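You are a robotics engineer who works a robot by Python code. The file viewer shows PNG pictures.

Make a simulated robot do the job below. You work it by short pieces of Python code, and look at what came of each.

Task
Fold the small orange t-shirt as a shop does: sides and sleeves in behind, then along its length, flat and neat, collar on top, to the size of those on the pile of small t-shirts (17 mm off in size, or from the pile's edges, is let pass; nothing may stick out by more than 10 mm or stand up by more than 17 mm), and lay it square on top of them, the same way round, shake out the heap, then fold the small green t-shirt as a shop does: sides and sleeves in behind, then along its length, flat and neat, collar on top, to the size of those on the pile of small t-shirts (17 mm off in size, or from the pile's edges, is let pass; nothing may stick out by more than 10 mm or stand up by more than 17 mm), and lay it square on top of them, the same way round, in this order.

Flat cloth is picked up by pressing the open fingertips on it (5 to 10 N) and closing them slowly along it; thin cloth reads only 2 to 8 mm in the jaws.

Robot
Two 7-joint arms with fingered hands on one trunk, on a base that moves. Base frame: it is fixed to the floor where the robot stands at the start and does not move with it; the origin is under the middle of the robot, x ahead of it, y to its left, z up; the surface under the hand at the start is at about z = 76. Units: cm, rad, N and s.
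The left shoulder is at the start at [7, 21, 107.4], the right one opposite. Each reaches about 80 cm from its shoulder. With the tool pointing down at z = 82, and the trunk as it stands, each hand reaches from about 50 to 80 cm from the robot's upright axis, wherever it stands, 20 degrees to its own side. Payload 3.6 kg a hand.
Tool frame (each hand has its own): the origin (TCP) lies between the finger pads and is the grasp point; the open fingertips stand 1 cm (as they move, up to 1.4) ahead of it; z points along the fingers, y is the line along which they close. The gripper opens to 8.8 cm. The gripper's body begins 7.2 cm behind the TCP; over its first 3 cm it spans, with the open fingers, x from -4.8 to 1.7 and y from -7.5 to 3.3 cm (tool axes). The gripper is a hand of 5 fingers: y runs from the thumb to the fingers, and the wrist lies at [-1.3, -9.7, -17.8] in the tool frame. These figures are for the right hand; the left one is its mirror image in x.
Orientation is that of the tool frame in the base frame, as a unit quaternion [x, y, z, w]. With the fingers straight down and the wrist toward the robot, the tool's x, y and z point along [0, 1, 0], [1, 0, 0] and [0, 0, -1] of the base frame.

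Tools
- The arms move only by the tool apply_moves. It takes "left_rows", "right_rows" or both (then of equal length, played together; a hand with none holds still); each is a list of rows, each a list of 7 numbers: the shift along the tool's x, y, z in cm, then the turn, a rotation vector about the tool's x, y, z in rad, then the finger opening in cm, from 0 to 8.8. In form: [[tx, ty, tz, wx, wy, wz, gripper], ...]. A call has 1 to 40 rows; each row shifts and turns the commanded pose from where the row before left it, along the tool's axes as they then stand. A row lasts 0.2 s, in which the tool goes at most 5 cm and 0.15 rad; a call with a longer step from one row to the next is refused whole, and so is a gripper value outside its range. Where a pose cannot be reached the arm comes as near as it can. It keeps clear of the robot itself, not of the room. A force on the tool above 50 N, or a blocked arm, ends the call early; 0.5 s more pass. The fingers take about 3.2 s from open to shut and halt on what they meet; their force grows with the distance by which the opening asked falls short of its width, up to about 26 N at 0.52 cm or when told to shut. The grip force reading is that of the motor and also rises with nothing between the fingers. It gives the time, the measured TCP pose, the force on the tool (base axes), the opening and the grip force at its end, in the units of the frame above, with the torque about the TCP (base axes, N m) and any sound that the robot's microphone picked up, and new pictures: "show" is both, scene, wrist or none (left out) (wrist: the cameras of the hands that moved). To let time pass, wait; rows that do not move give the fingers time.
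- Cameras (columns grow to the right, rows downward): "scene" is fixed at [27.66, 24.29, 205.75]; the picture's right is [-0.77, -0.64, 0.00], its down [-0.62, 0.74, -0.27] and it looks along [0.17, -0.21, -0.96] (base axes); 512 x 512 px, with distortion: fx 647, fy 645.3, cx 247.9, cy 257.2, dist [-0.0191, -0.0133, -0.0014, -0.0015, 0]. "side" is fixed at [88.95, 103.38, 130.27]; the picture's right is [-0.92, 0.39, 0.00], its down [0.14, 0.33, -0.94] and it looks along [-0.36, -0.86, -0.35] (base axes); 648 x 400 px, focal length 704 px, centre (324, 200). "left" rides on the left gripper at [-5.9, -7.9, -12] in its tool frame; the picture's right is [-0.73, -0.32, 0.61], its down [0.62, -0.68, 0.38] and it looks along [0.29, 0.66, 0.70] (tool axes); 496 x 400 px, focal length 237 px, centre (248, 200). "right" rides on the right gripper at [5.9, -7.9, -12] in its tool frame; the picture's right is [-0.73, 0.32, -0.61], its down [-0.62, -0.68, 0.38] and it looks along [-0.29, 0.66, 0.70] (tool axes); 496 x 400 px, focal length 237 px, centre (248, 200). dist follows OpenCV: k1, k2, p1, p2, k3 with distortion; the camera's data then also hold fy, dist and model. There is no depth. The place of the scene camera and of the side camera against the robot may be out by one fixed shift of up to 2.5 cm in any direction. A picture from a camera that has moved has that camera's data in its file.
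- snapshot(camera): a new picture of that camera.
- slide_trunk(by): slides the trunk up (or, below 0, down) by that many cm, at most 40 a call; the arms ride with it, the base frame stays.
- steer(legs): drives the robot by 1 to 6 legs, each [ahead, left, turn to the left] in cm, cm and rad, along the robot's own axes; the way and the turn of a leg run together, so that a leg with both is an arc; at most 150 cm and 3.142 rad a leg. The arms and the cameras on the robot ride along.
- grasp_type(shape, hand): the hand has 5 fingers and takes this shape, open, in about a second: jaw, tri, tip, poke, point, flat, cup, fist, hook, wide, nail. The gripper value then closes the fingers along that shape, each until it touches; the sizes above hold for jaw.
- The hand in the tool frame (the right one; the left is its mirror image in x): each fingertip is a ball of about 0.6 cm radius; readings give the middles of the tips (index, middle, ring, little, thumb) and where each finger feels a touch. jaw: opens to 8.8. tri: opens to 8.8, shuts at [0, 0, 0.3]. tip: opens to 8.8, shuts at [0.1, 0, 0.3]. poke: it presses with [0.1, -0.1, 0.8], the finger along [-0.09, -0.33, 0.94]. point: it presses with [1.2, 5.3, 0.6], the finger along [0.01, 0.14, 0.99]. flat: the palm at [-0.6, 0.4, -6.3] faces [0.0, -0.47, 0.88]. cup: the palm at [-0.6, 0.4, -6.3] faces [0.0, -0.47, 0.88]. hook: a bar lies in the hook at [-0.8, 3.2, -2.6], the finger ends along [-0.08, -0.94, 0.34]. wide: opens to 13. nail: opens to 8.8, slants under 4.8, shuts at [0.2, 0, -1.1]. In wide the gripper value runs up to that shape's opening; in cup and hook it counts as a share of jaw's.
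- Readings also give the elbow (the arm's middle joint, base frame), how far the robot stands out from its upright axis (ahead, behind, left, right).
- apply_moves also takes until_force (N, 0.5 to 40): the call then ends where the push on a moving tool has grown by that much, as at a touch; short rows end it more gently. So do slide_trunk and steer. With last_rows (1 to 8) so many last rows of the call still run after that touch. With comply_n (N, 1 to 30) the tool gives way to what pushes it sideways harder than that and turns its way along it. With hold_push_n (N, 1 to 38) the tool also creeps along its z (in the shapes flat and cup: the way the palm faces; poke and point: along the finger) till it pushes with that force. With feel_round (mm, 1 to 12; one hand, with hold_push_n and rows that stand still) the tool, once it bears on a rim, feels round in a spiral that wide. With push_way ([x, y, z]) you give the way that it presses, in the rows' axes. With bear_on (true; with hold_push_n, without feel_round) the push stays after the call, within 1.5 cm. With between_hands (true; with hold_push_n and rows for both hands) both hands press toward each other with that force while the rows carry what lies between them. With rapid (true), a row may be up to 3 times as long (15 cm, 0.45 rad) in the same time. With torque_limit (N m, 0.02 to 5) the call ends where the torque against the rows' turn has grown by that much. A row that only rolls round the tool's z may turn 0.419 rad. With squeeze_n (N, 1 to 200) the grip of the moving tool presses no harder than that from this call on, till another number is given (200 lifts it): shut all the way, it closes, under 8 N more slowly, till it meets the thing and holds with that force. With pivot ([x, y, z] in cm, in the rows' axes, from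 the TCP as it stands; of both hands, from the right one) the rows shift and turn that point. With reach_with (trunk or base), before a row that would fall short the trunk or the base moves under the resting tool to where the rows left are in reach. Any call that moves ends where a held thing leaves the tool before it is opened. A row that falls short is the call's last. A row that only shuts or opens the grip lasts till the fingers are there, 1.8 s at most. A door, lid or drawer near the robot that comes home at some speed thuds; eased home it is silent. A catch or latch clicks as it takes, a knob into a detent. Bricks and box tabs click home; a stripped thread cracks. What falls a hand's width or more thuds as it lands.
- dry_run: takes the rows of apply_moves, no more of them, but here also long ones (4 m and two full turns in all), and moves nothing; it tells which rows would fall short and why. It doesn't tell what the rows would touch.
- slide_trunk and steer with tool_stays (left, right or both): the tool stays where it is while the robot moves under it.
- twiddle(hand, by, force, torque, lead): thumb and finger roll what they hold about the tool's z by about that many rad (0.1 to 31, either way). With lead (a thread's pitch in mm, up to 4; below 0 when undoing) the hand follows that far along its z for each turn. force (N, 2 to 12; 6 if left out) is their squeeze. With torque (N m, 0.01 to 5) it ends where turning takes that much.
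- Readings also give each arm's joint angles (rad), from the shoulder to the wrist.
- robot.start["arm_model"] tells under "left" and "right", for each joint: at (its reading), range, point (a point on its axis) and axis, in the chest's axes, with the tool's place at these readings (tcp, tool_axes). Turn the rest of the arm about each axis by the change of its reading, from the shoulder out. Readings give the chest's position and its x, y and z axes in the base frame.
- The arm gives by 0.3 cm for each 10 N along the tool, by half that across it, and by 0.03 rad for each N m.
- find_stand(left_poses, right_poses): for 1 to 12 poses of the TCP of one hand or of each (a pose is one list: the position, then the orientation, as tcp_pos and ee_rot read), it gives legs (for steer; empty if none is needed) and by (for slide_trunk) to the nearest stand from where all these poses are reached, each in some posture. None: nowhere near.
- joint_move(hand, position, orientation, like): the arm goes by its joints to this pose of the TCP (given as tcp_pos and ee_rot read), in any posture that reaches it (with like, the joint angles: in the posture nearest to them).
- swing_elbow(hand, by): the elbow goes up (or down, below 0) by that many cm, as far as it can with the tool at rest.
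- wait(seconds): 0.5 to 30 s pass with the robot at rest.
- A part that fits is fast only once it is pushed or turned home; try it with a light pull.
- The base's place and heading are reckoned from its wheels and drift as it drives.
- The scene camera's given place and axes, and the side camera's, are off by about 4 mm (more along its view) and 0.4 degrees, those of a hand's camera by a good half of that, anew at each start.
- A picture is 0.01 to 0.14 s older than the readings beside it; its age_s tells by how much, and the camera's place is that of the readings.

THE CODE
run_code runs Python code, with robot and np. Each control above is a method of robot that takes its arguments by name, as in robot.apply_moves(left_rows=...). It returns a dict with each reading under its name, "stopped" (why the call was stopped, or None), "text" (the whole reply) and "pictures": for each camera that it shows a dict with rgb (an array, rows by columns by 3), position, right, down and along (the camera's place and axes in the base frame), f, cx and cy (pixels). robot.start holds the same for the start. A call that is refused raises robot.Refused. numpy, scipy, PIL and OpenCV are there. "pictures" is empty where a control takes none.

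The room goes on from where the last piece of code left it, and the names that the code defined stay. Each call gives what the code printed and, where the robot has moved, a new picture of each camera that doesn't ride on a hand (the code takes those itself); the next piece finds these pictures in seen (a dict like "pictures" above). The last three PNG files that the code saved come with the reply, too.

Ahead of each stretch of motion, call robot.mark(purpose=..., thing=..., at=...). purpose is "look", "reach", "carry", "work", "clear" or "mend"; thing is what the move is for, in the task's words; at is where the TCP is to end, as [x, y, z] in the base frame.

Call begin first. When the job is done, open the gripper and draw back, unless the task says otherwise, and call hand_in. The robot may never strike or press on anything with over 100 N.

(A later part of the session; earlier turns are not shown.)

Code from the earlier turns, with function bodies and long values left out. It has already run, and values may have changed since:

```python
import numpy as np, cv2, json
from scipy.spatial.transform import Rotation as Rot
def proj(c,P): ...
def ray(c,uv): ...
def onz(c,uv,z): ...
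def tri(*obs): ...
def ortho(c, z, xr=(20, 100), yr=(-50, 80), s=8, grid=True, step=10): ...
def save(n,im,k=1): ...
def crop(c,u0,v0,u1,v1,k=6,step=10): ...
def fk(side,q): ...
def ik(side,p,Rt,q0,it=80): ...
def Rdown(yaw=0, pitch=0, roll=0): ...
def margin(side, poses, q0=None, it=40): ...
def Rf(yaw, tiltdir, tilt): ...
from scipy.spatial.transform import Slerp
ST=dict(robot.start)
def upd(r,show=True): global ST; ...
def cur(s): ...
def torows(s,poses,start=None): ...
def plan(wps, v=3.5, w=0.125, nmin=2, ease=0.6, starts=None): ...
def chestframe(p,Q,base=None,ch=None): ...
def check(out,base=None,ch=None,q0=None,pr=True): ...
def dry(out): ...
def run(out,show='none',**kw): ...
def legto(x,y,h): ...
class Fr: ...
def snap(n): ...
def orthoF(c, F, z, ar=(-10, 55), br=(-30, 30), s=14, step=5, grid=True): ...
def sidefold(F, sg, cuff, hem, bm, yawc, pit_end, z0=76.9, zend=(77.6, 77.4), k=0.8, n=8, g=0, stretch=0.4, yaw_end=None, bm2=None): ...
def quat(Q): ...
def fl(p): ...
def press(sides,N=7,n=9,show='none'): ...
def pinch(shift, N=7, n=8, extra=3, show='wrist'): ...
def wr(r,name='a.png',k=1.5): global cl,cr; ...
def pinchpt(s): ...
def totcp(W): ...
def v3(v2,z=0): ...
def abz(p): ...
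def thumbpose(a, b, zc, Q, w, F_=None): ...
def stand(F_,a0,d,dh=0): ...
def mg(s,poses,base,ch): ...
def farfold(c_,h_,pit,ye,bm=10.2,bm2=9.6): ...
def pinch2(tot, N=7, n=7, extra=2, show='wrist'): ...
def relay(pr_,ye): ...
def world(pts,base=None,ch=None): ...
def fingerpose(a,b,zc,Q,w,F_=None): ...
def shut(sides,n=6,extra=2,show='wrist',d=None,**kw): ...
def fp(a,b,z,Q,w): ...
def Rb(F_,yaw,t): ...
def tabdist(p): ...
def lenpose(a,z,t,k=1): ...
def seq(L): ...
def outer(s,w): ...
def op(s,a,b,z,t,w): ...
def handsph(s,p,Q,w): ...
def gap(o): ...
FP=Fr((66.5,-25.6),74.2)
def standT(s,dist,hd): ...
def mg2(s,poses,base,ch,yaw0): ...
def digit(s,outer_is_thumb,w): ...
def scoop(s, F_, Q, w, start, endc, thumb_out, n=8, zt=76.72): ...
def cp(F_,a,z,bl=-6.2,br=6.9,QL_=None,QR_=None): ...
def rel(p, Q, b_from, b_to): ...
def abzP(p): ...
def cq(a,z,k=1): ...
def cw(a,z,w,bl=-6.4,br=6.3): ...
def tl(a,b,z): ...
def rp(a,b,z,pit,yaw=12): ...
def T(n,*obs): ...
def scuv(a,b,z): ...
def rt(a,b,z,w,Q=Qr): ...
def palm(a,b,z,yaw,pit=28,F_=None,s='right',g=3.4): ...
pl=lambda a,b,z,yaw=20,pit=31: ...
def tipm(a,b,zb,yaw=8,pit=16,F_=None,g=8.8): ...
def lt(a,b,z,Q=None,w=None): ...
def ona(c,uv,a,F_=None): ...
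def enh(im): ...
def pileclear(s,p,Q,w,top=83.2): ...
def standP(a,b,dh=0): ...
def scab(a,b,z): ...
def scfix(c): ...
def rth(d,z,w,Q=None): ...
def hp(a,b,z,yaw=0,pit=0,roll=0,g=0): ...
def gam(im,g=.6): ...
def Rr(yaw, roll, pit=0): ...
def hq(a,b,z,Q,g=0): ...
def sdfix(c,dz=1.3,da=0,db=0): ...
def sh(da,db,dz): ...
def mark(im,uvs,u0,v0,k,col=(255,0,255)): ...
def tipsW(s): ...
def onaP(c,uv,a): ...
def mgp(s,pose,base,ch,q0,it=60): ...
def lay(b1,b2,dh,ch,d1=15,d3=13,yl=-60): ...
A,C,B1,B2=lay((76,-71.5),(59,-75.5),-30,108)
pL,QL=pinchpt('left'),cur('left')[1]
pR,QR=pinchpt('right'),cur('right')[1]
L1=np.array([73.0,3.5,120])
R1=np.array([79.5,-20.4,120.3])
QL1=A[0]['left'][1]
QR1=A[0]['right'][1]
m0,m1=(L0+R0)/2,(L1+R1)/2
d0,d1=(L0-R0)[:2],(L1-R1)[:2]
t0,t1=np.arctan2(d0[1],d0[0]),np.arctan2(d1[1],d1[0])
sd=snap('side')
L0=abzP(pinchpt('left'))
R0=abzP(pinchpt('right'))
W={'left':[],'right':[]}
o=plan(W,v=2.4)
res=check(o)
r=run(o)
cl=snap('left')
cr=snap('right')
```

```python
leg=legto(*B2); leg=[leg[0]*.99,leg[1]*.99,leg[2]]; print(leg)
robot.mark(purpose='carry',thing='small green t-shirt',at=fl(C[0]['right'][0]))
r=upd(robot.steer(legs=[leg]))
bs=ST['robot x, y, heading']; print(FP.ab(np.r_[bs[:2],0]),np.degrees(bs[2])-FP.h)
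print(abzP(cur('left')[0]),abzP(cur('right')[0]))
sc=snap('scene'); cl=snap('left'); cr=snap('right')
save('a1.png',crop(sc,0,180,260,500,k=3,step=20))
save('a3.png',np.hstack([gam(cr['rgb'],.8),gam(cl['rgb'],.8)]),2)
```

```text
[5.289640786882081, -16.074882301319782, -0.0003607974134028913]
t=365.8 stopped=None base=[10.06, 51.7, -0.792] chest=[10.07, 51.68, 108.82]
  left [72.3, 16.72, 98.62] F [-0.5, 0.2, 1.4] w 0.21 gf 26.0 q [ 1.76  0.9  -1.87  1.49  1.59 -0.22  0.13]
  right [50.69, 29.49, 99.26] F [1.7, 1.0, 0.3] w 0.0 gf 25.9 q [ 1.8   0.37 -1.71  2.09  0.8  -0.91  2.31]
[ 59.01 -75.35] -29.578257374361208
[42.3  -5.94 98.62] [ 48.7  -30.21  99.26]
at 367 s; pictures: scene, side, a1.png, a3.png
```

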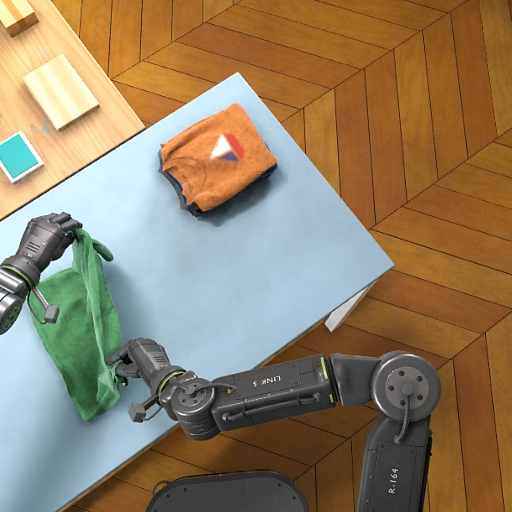

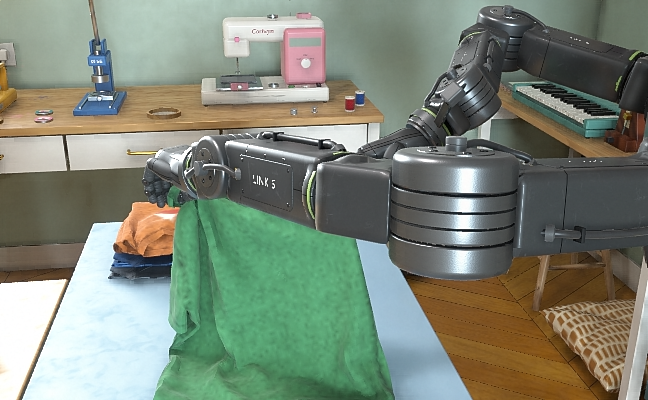

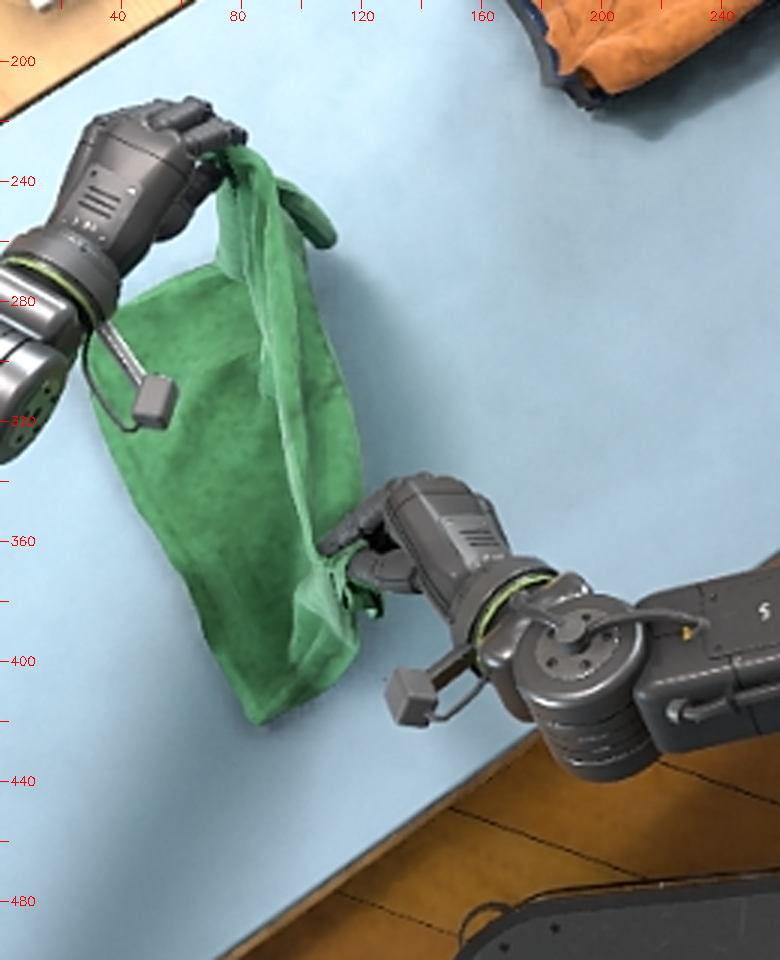

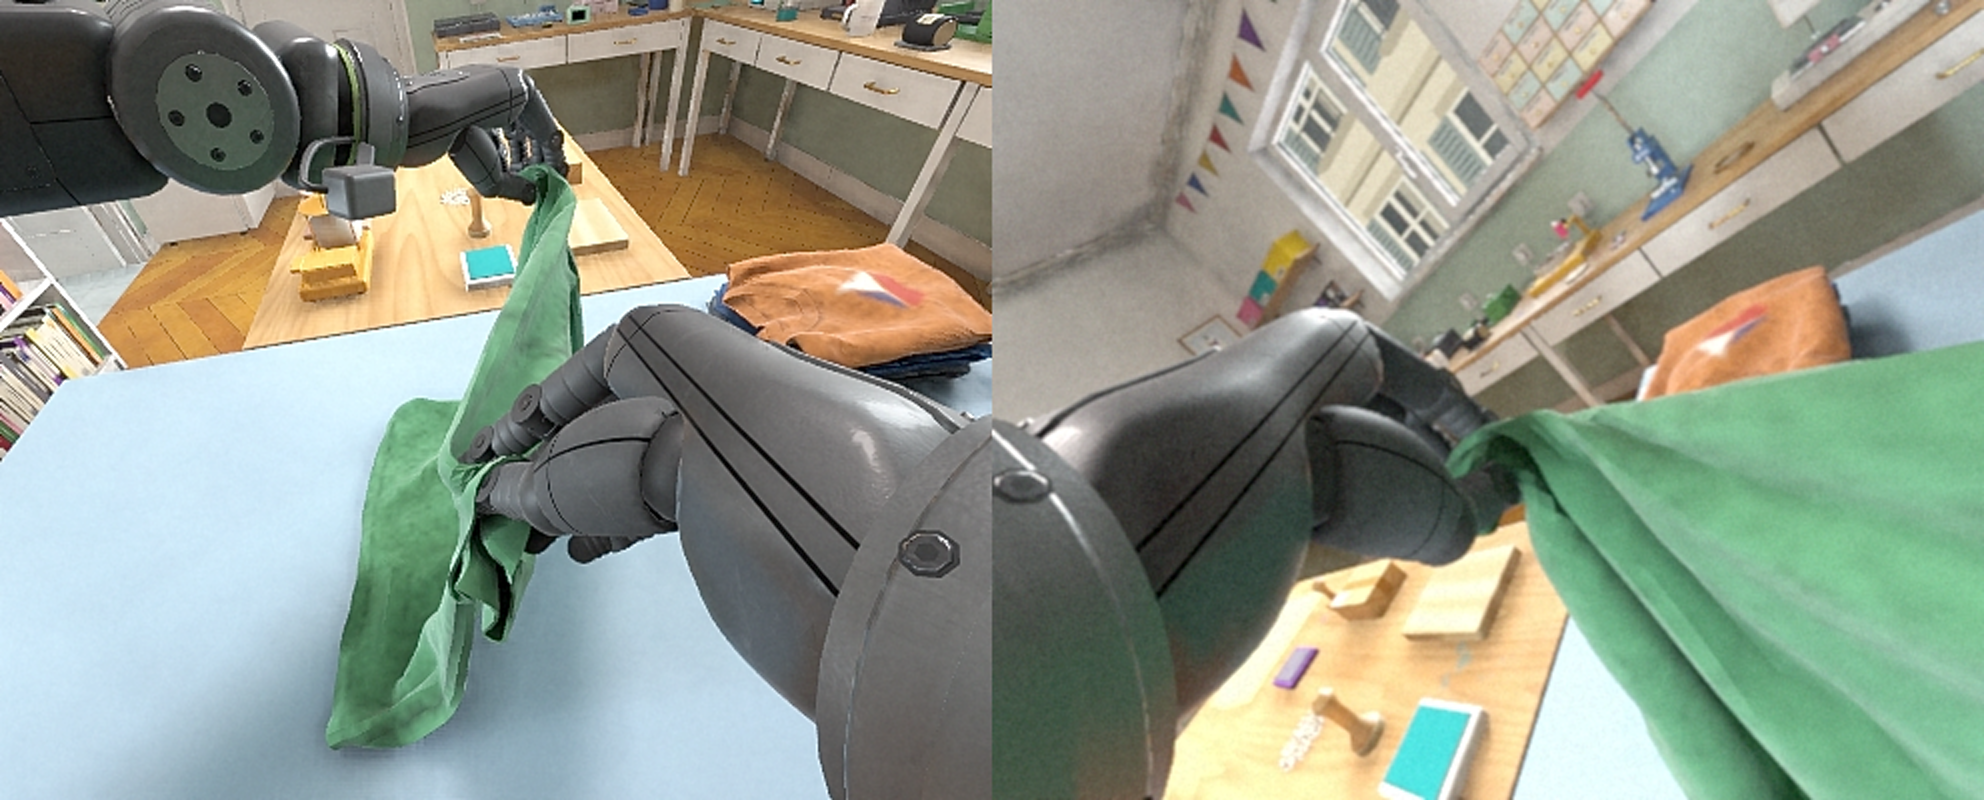

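```python
sd=snap('side'); S=scfix(sc); D=sdfix(sd,1.3,0,-.3)
for s in ('left','right'): print(s,proj(S,tipsW(s)).round(1).tolist())
save('a1.png',orthoF(S,FP,76.3,(20,80),(-42,18),s=14))
save('a2.png',crop(sd,130,170,410,400,k=4,step=20))
save('a3.png',crop(gam(sc['rgb'],.7),40,200,150,400,k=5))
for n,uv in (('near hem',(87,421)),('far edge1',(38,279)),('far edge2',(72,268))): print(n,abzP(onz(S,uv,76.3)).round(1))
for n,uv in (('near hem',(165,372)),('far hem',(200,201))): print(n,abzP(onz(cr,uv,76.3)).round(1))
```

```text
left [[79.3, 228.1], [70.5, 229.0], [62.3, 228.1], [53.4, 224.7], [76.2, 234.4]]
right [[108.3, 368.3], [117.1, 371.5], [124.6, 372.0], [134.9, 369.1], [112.7, 370.1]]
near hem [ 60.6 -31.1  76.3]
far edge1 [54.4 -0.8 76.3]
far edge2 [47.4 -2.7 76.3]
near hem [ 61.2 -31.4  76.3]
far hem [57.3 -0.6 76.3]
at 367 s; pictures: a1.png, a2.png, a3.png
```

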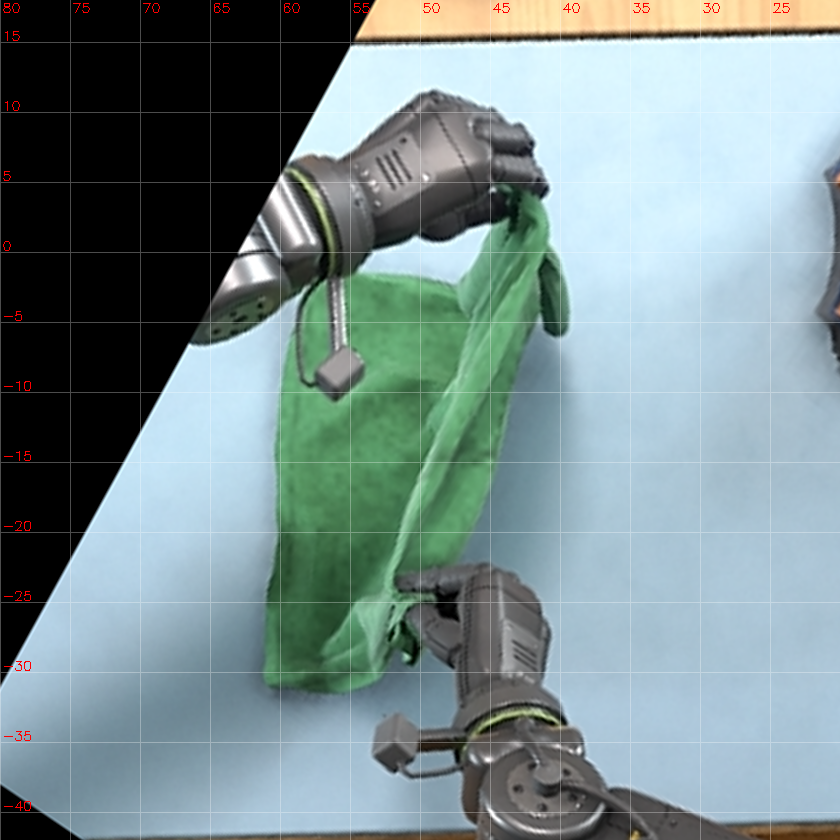

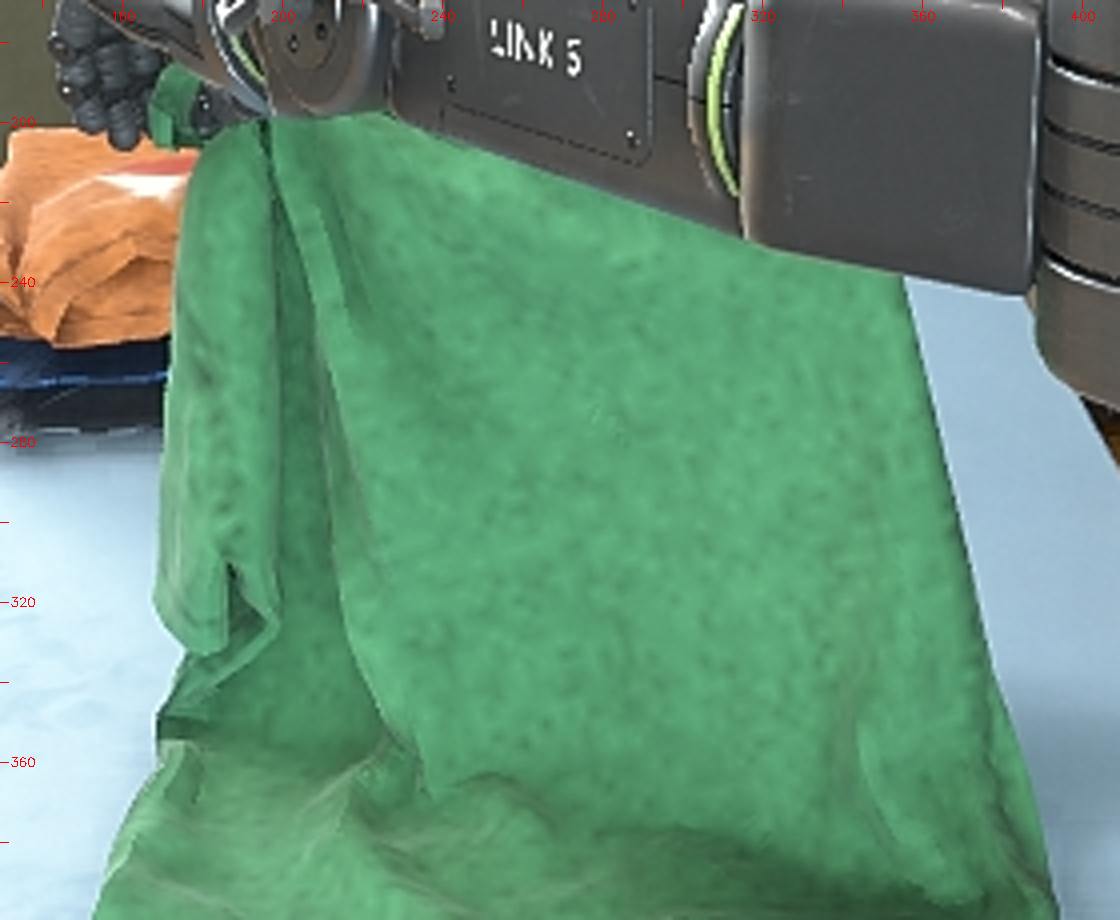

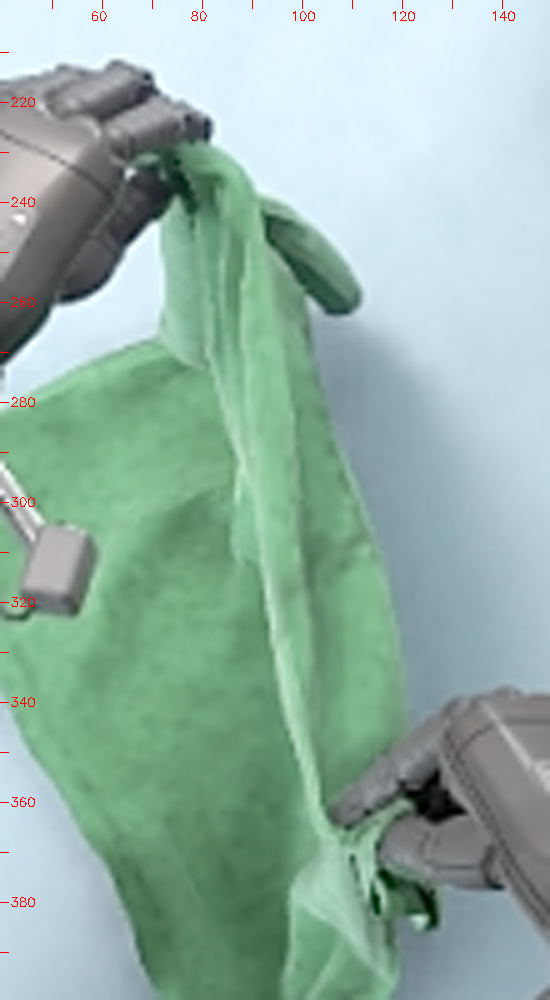

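```python
L0=abzP(pinchpt('left')); R0=abzP(pinchpt('right')); print(L0,R0)
QL0,QR0=cur('left')[1],cur('right')[1]
for Lt,Rt,ql,qr in (((68,0,114),(72,-24.4,114),(-45,28,-5),(-15,50,0)),((68,-1,114),(71,-25.6,114),(-45,28,0),(-5,50,0)),((68,1,114),(72,-23.4,114),(-40,28,0),(-10,55,5))):
    W={'left':[hp(*(L0+(np.array(Lt)-L0)*[.45,.45,.85]),-55,30,-3),hp(*Lt,*ql)],'right':[hq(*(R0+(np.array(Rt)-R0)*[.45,.45,.85]),Rr(-22,48,0)),hq(*Rt,Rr(*qr))]}
    o=plan(W,v=3); check(o); dry(o); print(gap(o).min(),len(o['left']))
```

```text
[41.86 -5.69 98.94] [ 48.44 -29.67  99.26]
left 13 min margin 0.46 at 12 end q [ 1.77  1.26 -1.3   1.27  1.88 -0.95 -0.3 ]
right 13 min margin 0.11 at 12 end q [ 2.12 -0.29 -1.55  1.37  1.33 -0.77  2.07]
every row is in reach
left fingertips at the last pose, as now bent (base frame): [[84.7, 38.8, 114.1], [85.7, 40.2, 113.8], [86.8, 41.1, 113.6], [87.7, 42.0, 114.6], [84.2, 39.9, 114.0]]
right fingertips at the last pose, as now bent (base frame): [[62.9, 51.0, 114.3], [61.8, 50.3, 113.1], [61.2, 49.5, 112.2], [60.5, 48.0, 111.9], [62.3, 50.7, 114.0]]
9.188866320886282 13
left 13 min margin 0.51 at 12 end q [ 1.82  1.31 -1.37  1.4   1.76 -0.91 -0.2 ]
right 13 min margin 0.19 at 12 end q [ 2.06 -0.21 -1.53  1.4   1.48 -0.67  1.79]
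every row is in reach
left fingertips at the last pose, as now bent (base frame): [[83.8, 39.1, 114.1], [84.7, 40.5, 113.9], [85.8, 41.4, 113.8], [86.7, 42.3, 114.9], [83.2, 40.1, 114.0]]
right fingertips at the last pose, as now bent (base frame): [[61.3, 50.4, 114.3], [60.3, 49.5, 113.1], [59.9, 48.6, 112.2], [59.5, 47.0, 111.9], [60.7, 50.1, 114.0]]
8.393035413600495 13
left 13 min margin 0.53 at 12 end q [ 1.84  1.27 -1.4   1.36  1.66 -0.88 -0.1 ]
right 13 min margin 0.13 at 12 end q [ 2.03 -0.27 -1.53  1.4   1.14 -0.72  2.16]
every row is in reach
left fingertips at the last pose, as now bent (base frame): [[85.8, 38.5, 114.1], [86.6, 40.0, 113.9], [87.6, 41.0, 113.8], [88.4, 42.0, 114.9], [85.1, 39.5, 114.0]]
right fingertips at the last pose, as now bent (base frame): [[63.8, 50.8, 114.4], [62.8, 50.1, 113.0], [62.3, 49.3, 112.0], [61.7, 47.8, 111.6], [63.2, 50.5, 114.0]]
7.639229101196273 13
at 367 s; pictures: scene, side
```

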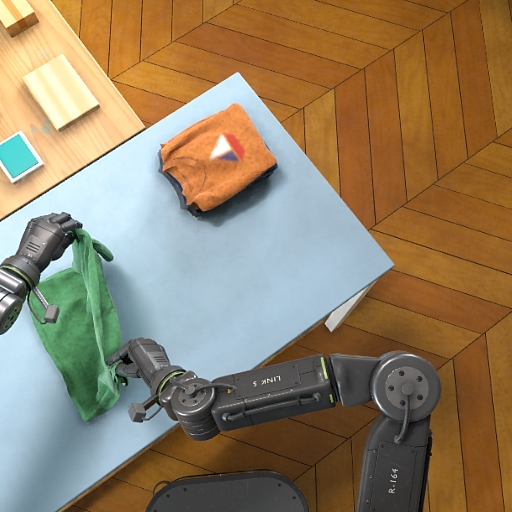

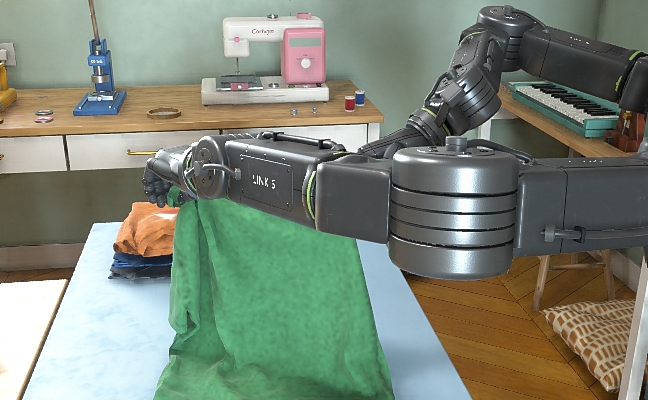

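```python
W={'left':[hp(51,-4.2,110.5,-55,30,-3),hp(62,-2,115,-49,28,-2),hp(69,-.5,114,-45,28,0)],
   'right':[hq(57,-28.3,110.5,Rr(-22,48,0)),hq(67,-26.3,115,Rr(-12,50,0)),hq(73.5,-24.9,114,Rr(-6,50,0))]}
o1=plan(W,v=3.2)
st={s:o1[s][-1] for s in o1}
W2={'left':[hp(66,-.6,110,-47,28,0),hp(50.5,-1.5,95,-55,32,3),hp(39.5,-6.5,85,-60,35,8)],
   'right':[hq(70.5,-25,110,Rr(-9,50,0)),hq(55,-26.1,95,Rr(-22,47,0)),hq(43.8,-31.3,85.3,Rr(-26,44,0))]}
o2=plan(W2,v=2.5,starts=st)
o={s:o1[s]+[o1[s][-1]]*2+o2[s] for s in o1}
check(o); dry(o); print(gap(o).min(),len(o['left']))
robot.mark(purpose='mend',thing='small green t-shirt',at=fl(W2['right'][-1][0]))
r=run(o)
sc=snap('scene'); sd=snap('side'); cl=snap('left'); cr=snap('right'); S=scfix(sc); D=sdfix(sd,1.3,0,-.3)
save('a1.png',orthoF(S,FP,76.3,(15,80),(-42,18),s=14))
save('a3.png',np.hstack([gam(cr['rgb'],.8),gam(cl['rgb'],.8)]),2)
```

```text
left 34 min margin 0.50 at 14 end q [ 0.95  0.75 -1.12  1.47  0.5  -0.34  0.55]
right 34 min margin 0.10 at 12 end q [ 1.1   0.54 -1.48  2.09  0.43 -0.95  1.94]
every row is in reach
left fingertips at the last pose, as now bent (base frame): [[70.7, 13.2, 85.0], [71.9, 14.5, 84.8], [73.1, 15.2, 84.9], [74.0, 16.0, 86.1], [70.3, 14.4, 84.7]]
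right fingertips at the last pose, as now bent (base frame): [[48.8, 25.7, 85.5], [47.5, 25.2, 84.4], [46.7, 24.4, 83.6], [45.7, 23.0, 83.5], [48.1, 25.6, 85.2]]
7.608279527699766 34
t=374.6 stopped=None base=[10.06, 51.7, -0.792] chest=[10.01, 51.62, 108.8]
  left [70.83, 14.68, 84.64] F [0.6, 0.0, 1.5] w 0.21 gf 26.2 q [ 1.04  0.79 -1.24  1.47  0.41 -0.31  0.72]
  right [47.8, 25.39, 85.31] F [1.1, 1.5, 0.5] w 0.0 gf 25.9 q [ 1.46  0.51 -1.85  2.08  0.37 -0.81  2.31]
at 375 s; pictures: scene, side, a1.png, a3.png
```

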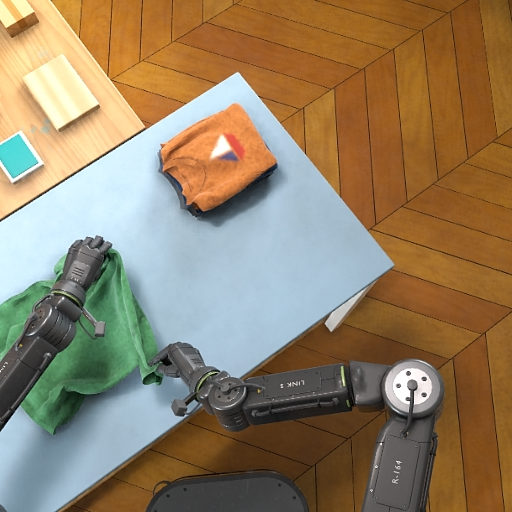

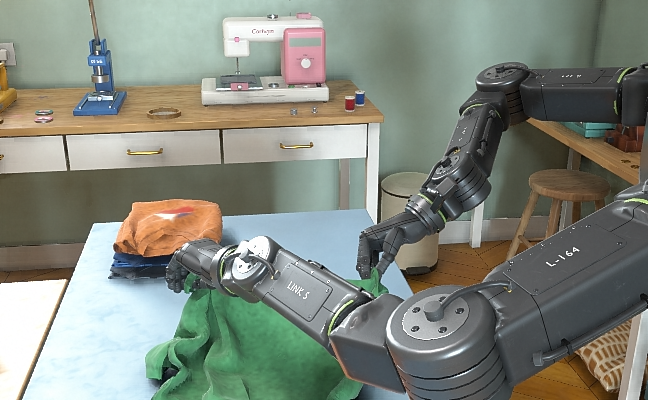

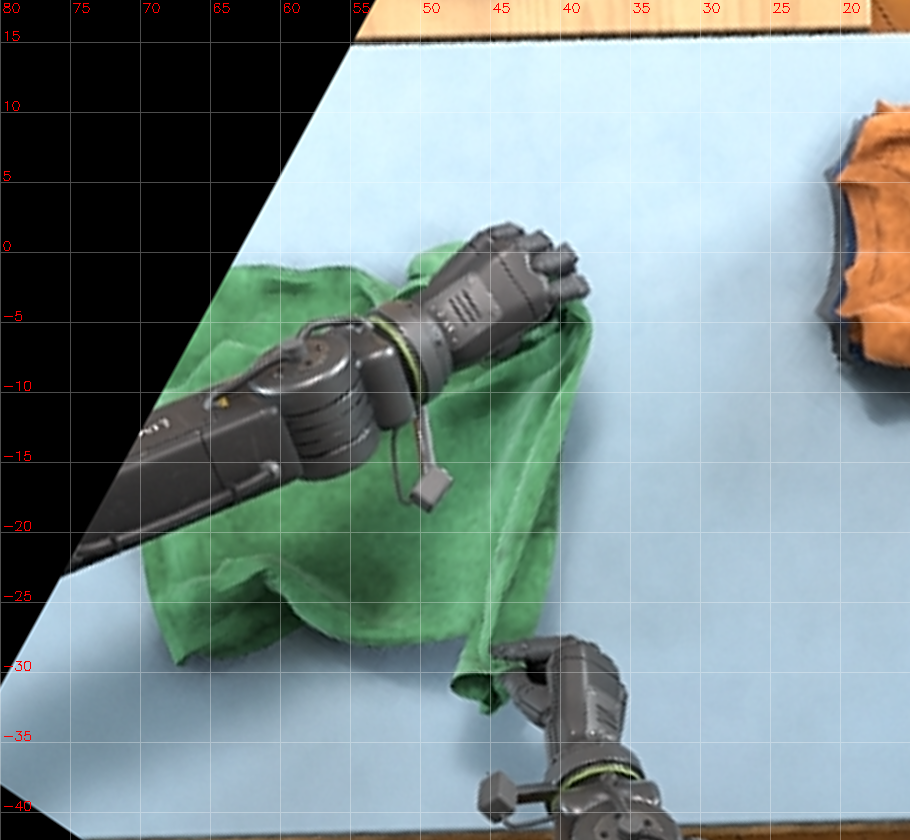

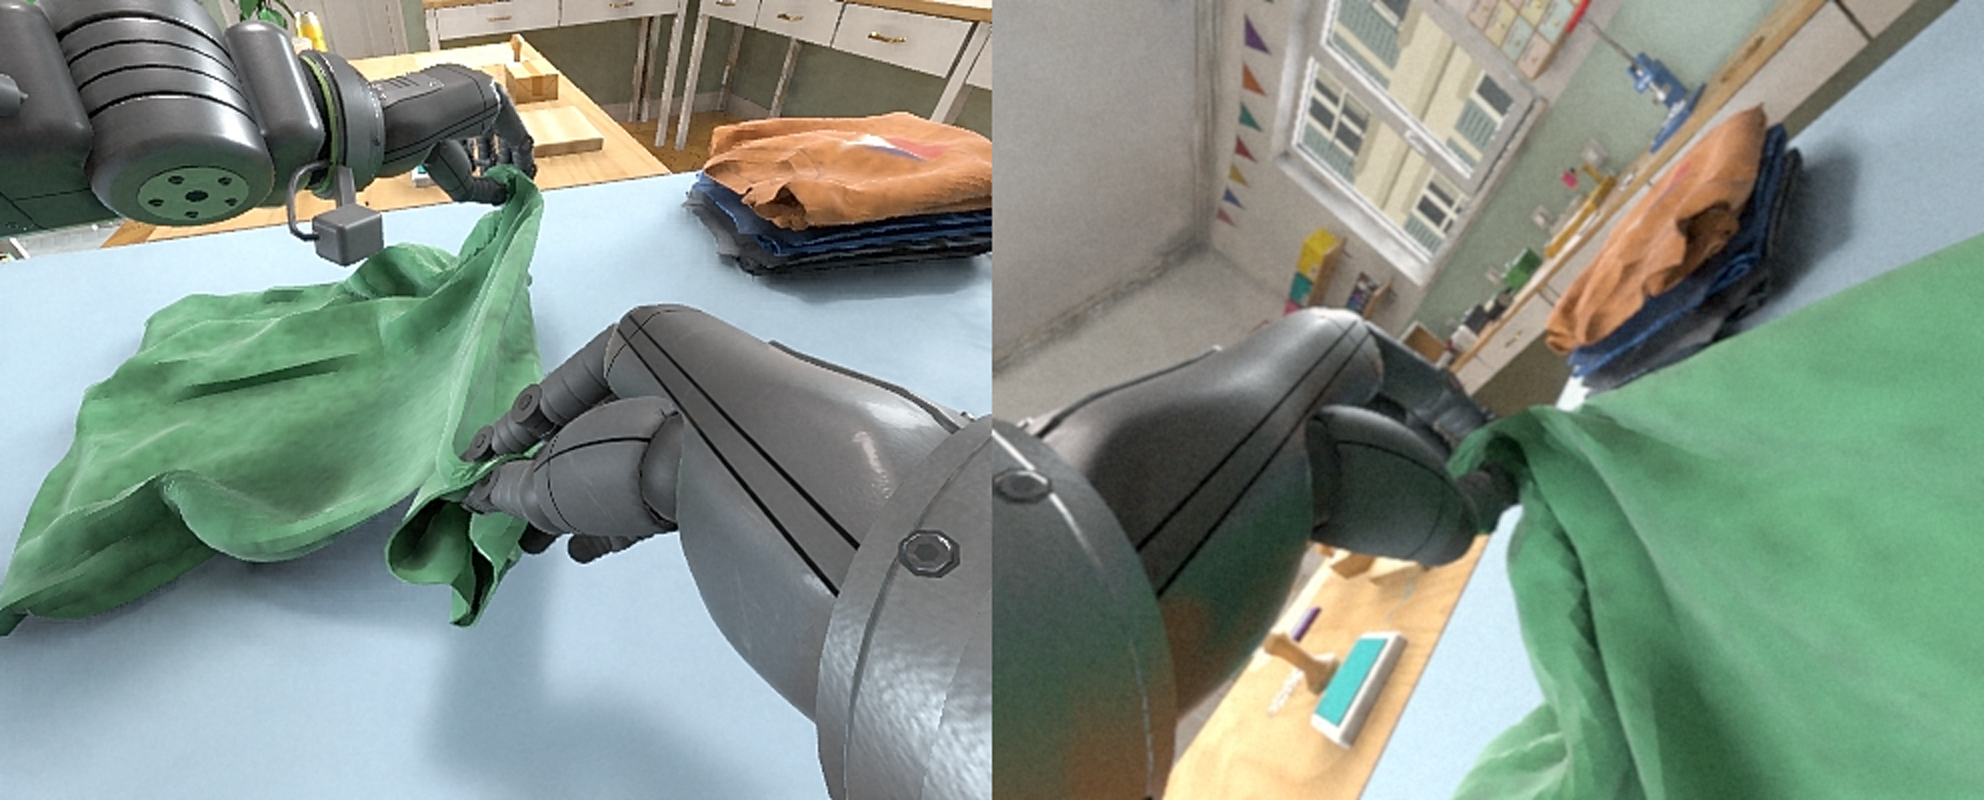

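```python
save('a1.png',crop(gam(sc['rgb'],.8),80,220,200,410,k=6))
save('a2.png',crop(gam(cr['rgb'],.8),170,70,300,330,k=4))
save('a3.png',crop(sd,130,240,400,400,k=4,step=20))
```

```text
at 375 s; pictures: a1.png, a2.png, a3.png
```

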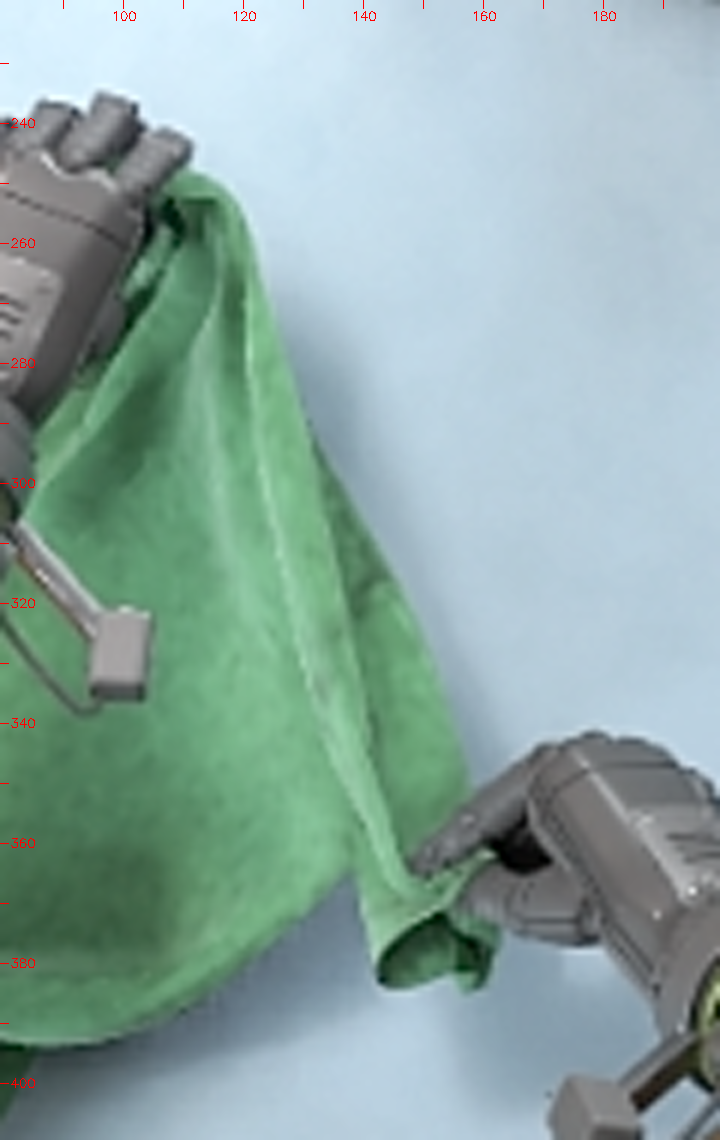

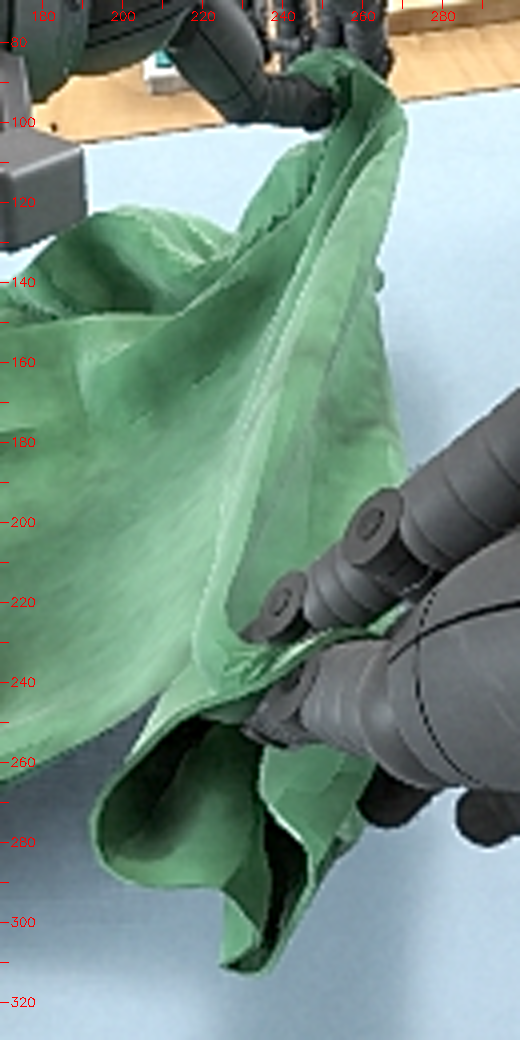

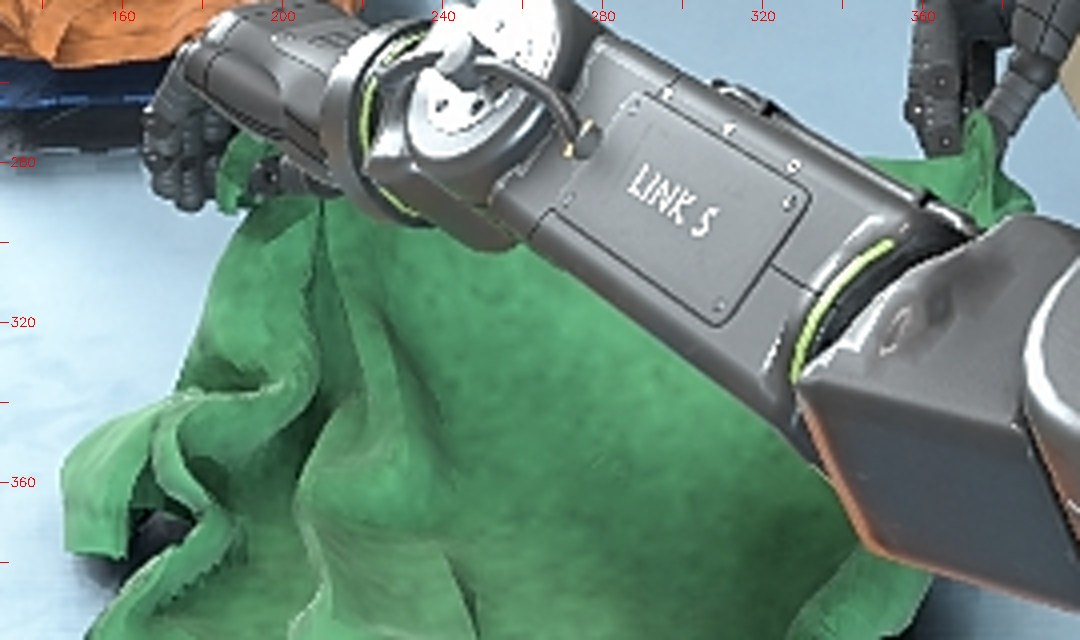

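```python
T('seam low',(S,(143,316)),(cr,(267,176)))
T('seam up',(S,(138,321)),(cr,(247,176)))
def curve(cA,ptsA,cB,ptsB):
    # match a silhouette polyline of A to one of B by nearest ray approach
    B=np.array(ptsB,float); tt=np.linspace(0,len(B)-1,200); Bd=np.c_[np.interp(tt,range(len(B)),B[:,0]),np.interp(tt,range(len(B)),B[:,1])]
    for uv in ptsA:
        best=min(((tri((cA,uv),(cB,q))) for q in Bd),key=lambda x:x[1][0])
        print(uv,abzP(best[0]).round(1),round(best[1][0],2))
curve(S,[(124,268),(131,292),(140,308),(148,322),(155,342),(157,352)],cr,[(271,100),(266,125),(263,145),(266,170),(270,190),(272,215),(268,250),(258,280)])
print('ridge')
curve(S,[(121,275),(125,305),(131,330),(140,355)],cr,[(262,100),(248,125),(237,160),(228,195),(221,225)])
T('cuff low',(S,(158,384)),(cr,(232,313)))
T('far cuff',(D,(147,378)),(cr,(200,122)))
print(proj(S,tipsW('left')).round(1),proj(S,tipsW('right')).round(1))
```

```text
seam low [ 40.41 -20.97  81.81] [0.03 0.03]
seam up [ 42.15 -21.35  82.4 ] [0.42 0.42]
(124, 268) [ 38.4 -11.7  84.9] 0.0
(131, 292) [ 39.8 -16.2  83.9] 0.0
(140, 308) [ 40.1 -19.   80.8] 0.0
(148, 322) [ 40.3 -22.3  80.9] 0.0
(155, 342) [ 41.1 -27.1  84.5] 0.0
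(157, 352) [ 41.7 -29.6  88.1] 0.0
ridge
(121, 275) [ 39.5 -13.1  86.7] 0.0
(125, 305) [ 42.  -18.3  86.1] 0.0
(131, 330) [ 43.6 -22.7  85. ] 0.0
(140, 355) [ 44.7 -27.8  85.5] 0.0
cuff low [ 45.47 -33.03  77.4 ] [0.15 0.15]
far cuff [49.36  0.06 77.83] [1.06 1.06]
[[109.8 247.3]
 [101.6 248.4]
 [ 93.9 248. ]
 [ 86.4 245.9]
 [107.5 253.1]] [[150.7 369.2]
 [159.  372.4]
 [164.7 372.3]
 [173.7 369.6]
 [154.5 370.7]]
at 375 s; pictures: none, as the robot has not moved
```

```python
W={'left':[hp(37.8,-8,84.3,-60,33,8),hp(39.8,-8.3,79.6,-60,28,5),hp(37,-8.6,78.4,-60,25,3),hp(33,-9,78.2,-60,25,3)],
   'right':[hq(38.5,-33.2,84.5,Rr(-26,44,0)),hq(39.8,-33.6,80.6,Rr(-26,42,0)),hq(38.2,-33.9,79.6,Rr(-26,40,0)),hq(35.8,-34.2,79.2,Rr(-26,40,0))]}
o=plan(W,v=1.4); check(o); dry(o); print(gap(o).min(),len(o['left']))
def lowest(s,o):
    return min((handsph(s,p,Q,g)[0][:,2]-handsph(s,p,Q,g)[1]).min() for p,Q,g in o[s])
print(lowest('left',o),lowest('right',o),min(pileclear('left',*x) for x in o['left']))
robot.mark(purpose='carry',thing='small green t-shirt',at=fl(W['right'][-1][0]))
r=run(o)
sc=snap('scene'); sd=snap('side'); cl=snap('left'); cr=snap('right'); S=scfix(sc); D=sdfix(sd,1.3,0,-.3)
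save('a1.png',orthoF(S,FP,76.3,(15,80),(-42,18),s=14))
save('a3.png',np.hstack([gam(cr['rgb'],.8),gam(cl['rgb'],.8)]),2)
```

```text
left 15 min margin 0.94 at 14 end q [ 1.11  0.54 -1.41  1.21  0.69 -0.33  0.56]
right 15 min margin 0.38 at 4 end q [ 0.94  0.76 -1.43  2.06  0.44 -0.77  1.73]
every row is in reach
left fingertips at the last pose, as now bent (base frame): [[66.5, 7.7, 78.1], [67.8, 8.8, 78.0], [69.0, 9.5, 78.0], [70.1, 10.1, 79.2], [66.2, 8.8, 78.0]]
right fingertips at the last pose, as now bent (base frame): [[43.9, 18.9, 79.4], [42.4, 18.4, 78.3], [41.7, 17.5, 77.7], [40.7, 16.1, 77.7], [43.2, 18.7, 79.1]]
9.286237369297668 15
76.8118449411686 75.768476955536 11.004188750090593
t=379.8 stopped=None base=[10.06, 51.7, -0.792] chest=[9.97, 51.56, 108.74]
  left [66.76, 9.12, 77.85] F [0.0, 1.0, 1.5] w 0.21 gf 25.9 q [ 1.17  0.55 -1.49  1.21  0.65 -0.3   0.66]
  right [42.99, 18.63, 79.17] F [1.8, 1.4, 0.5] w 0.0 gf 25.6 q [ 1.38  0.7  -1.94  2.05  0.25 -0.66  2.23]
at 380 s; pictures: scene, side, a1.png, a3.png
```

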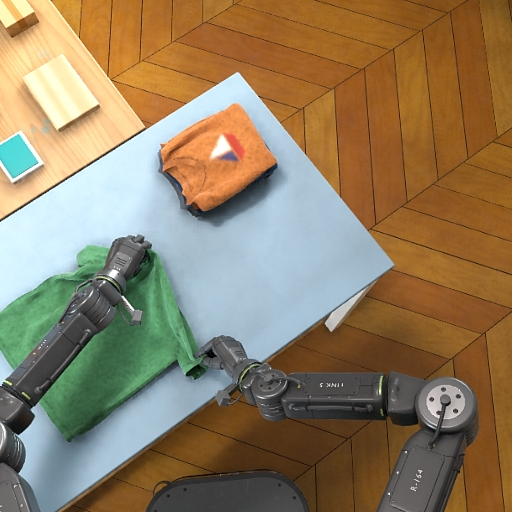

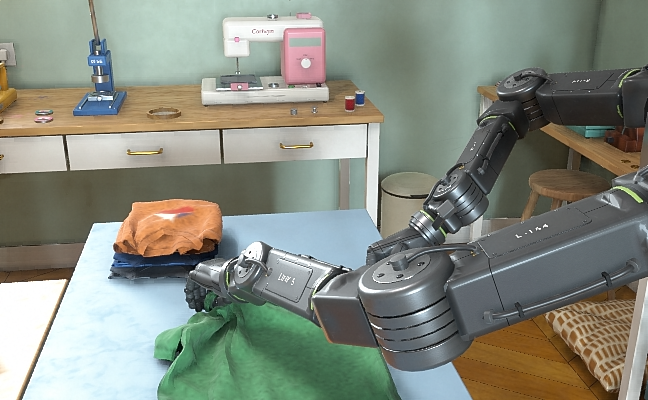

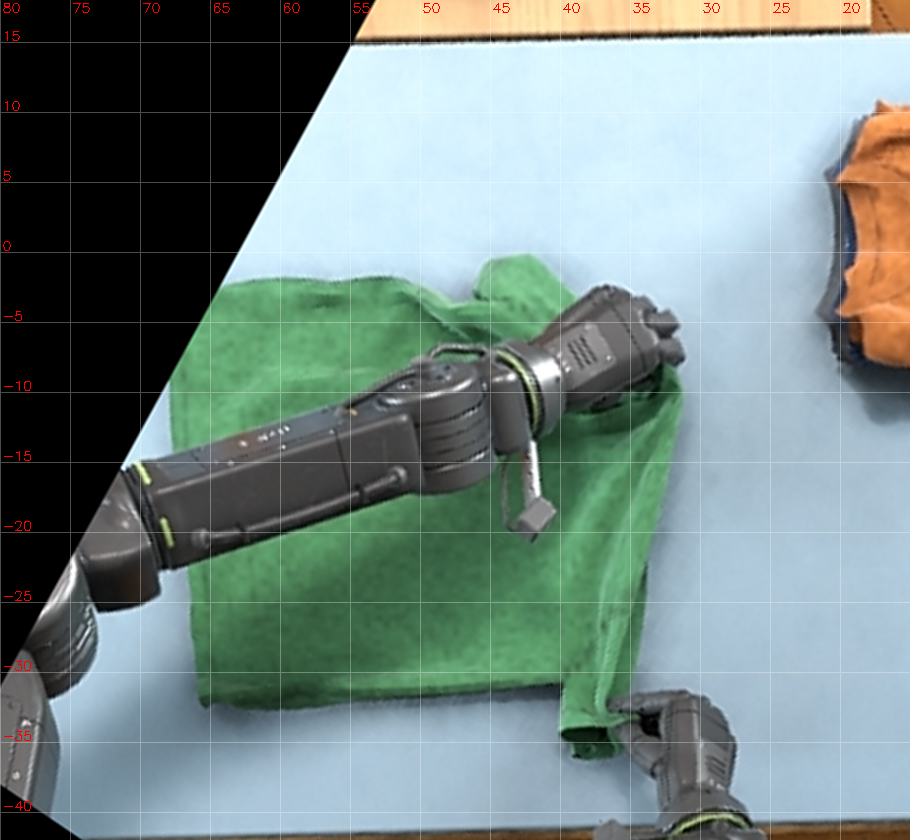

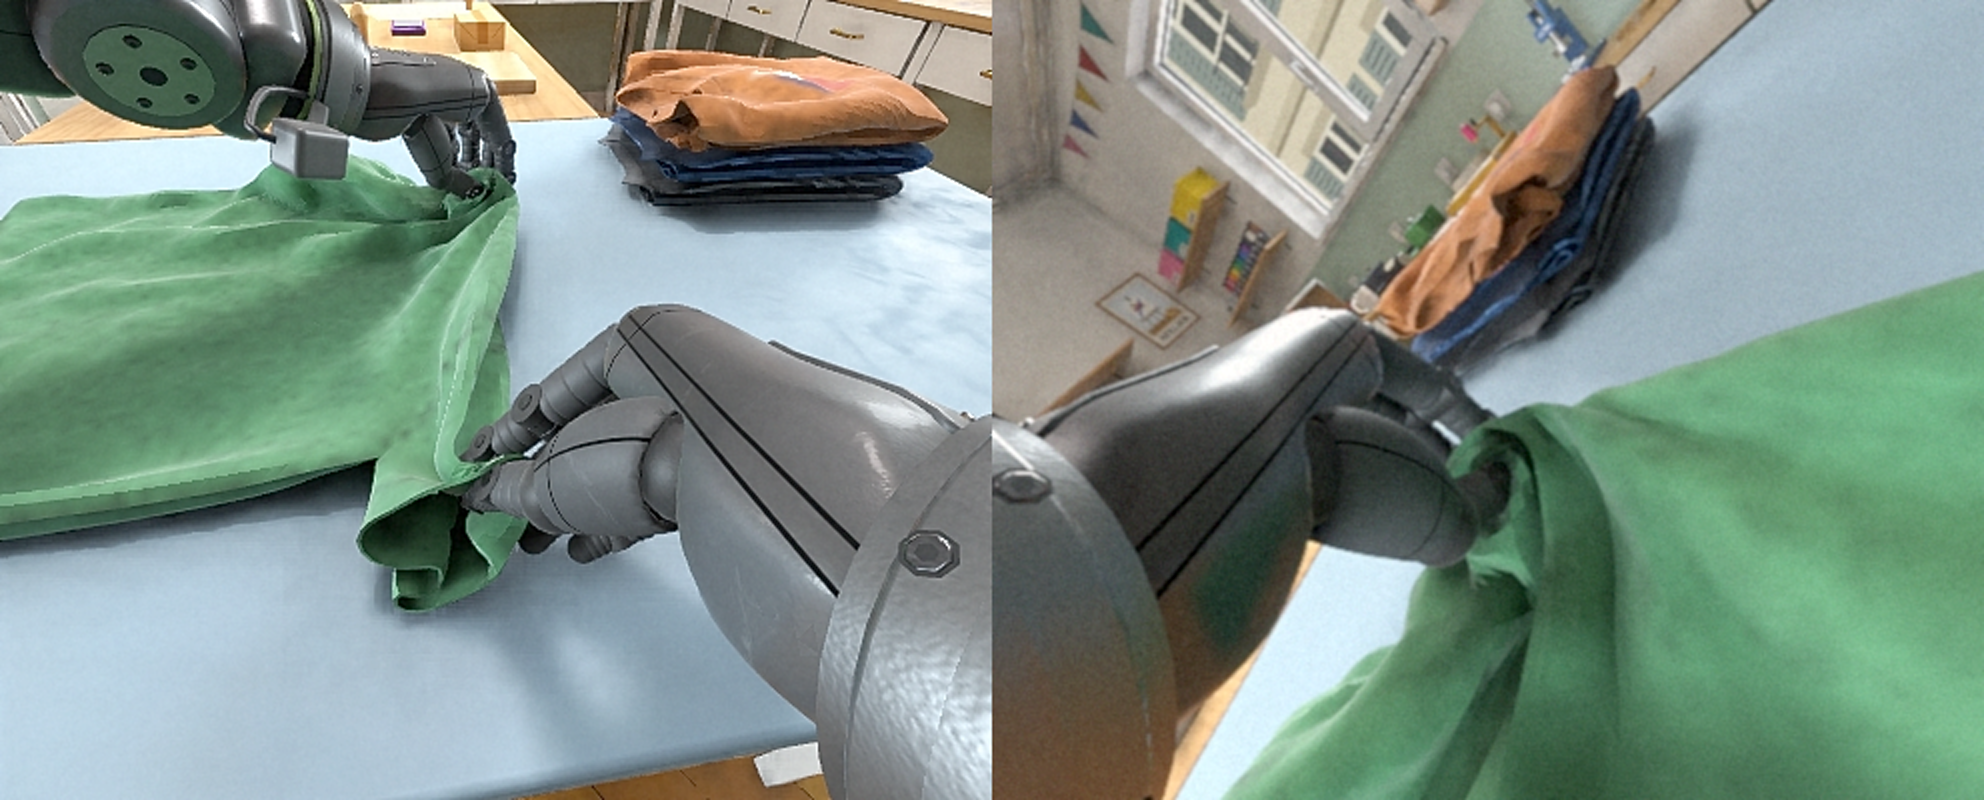

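```python
pL,QL=cur('left'); pR,QR=cur('right')
yR=QR[:,1]
W={'left':[(pL+sh(0,0,.4),QL,3.0),(pL+sh(0.5,.5,3.5),QL,5.0),(pL+sh(2,1,12),FP.R(-40,20,0),5.0)],
   'right':[(pR-yR*1.3+sh(0,0,.4),QR,3.0),(pR-yR*3.2+sh(-1,0,2.5),QR,4.0),(pR-yR*1+sh(0,0,11),Rr(-18,15,-5),5.0)]}
o=plan(W,v=2.4); check(o); dry(o); print(gap(o).min(),len(o['left']),lowest('right',o))
robot.mark(purpose='clear',thing='small green t-shirt',at=fl(W['right'][-1][0]))
r=run(o)
sc=snap('scene'); sd=snap('side'); cl=snap('left'); cr=snap('right'); S=scfix(sc); D=sdfix(sd,1.3,0,-.3)
save('a1.png',orthoF(S,FP,76.3,(15,80),(-42,18),s=14))
save('a3.png',np.hstack([gam(cr['rgb'],.8),gam(cl['rgb'],.8)]),2)
```

```text
left 15 min margin 0.52 at 14 end q [ 1.27  0.59 -1.29  1.45  0.62 -0.89  0.86]
right 15 min margin 0.30 at 10 end q [ 1.73  0.6  -1.78  2.11  1.08 -1.06  1.56]
every row is in reach
left fingertips at the last pose, as now bent (base frame): [[68.5, 9.3, 90.0], [69.3, 10.8, 89.9], [70.3, 11.9, 89.9], [71.2, 12.7, 91.0], [67.9, 10.3, 90.1]]
right fingertips at the last pose, as now bent (base frame): [[43.0, 19.7, 90.0], [41.5, 18.7, 89.7], [40.8, 17.6, 89.5], [40.2, 16.2, 90.2], [42.4, 19.4, 90.0]]
8.2803203423495 15 75.7471234095961
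t=383.4 stopped=None base=[10.06, 51.7, -0.792] chest=[9.99, 51.58, 108.79]
  left [68.29, 10.81, 89.81] F [0.5, -0.3, -0.5] w 4.99 gf 0.0 q [ 1.34  0.61 -1.38  1.45  0.65 -0.85  0.91]
  right [42.18, 19.37, 90.2] F [0.8, 0.3, 0.1] w 4.84 gf 0.1 q [ 2.02  0.49 -2.09  2.1   1.14 -0.81  1.71]
at 383 s; pictures: scene, side, a1.png, a3.png
```

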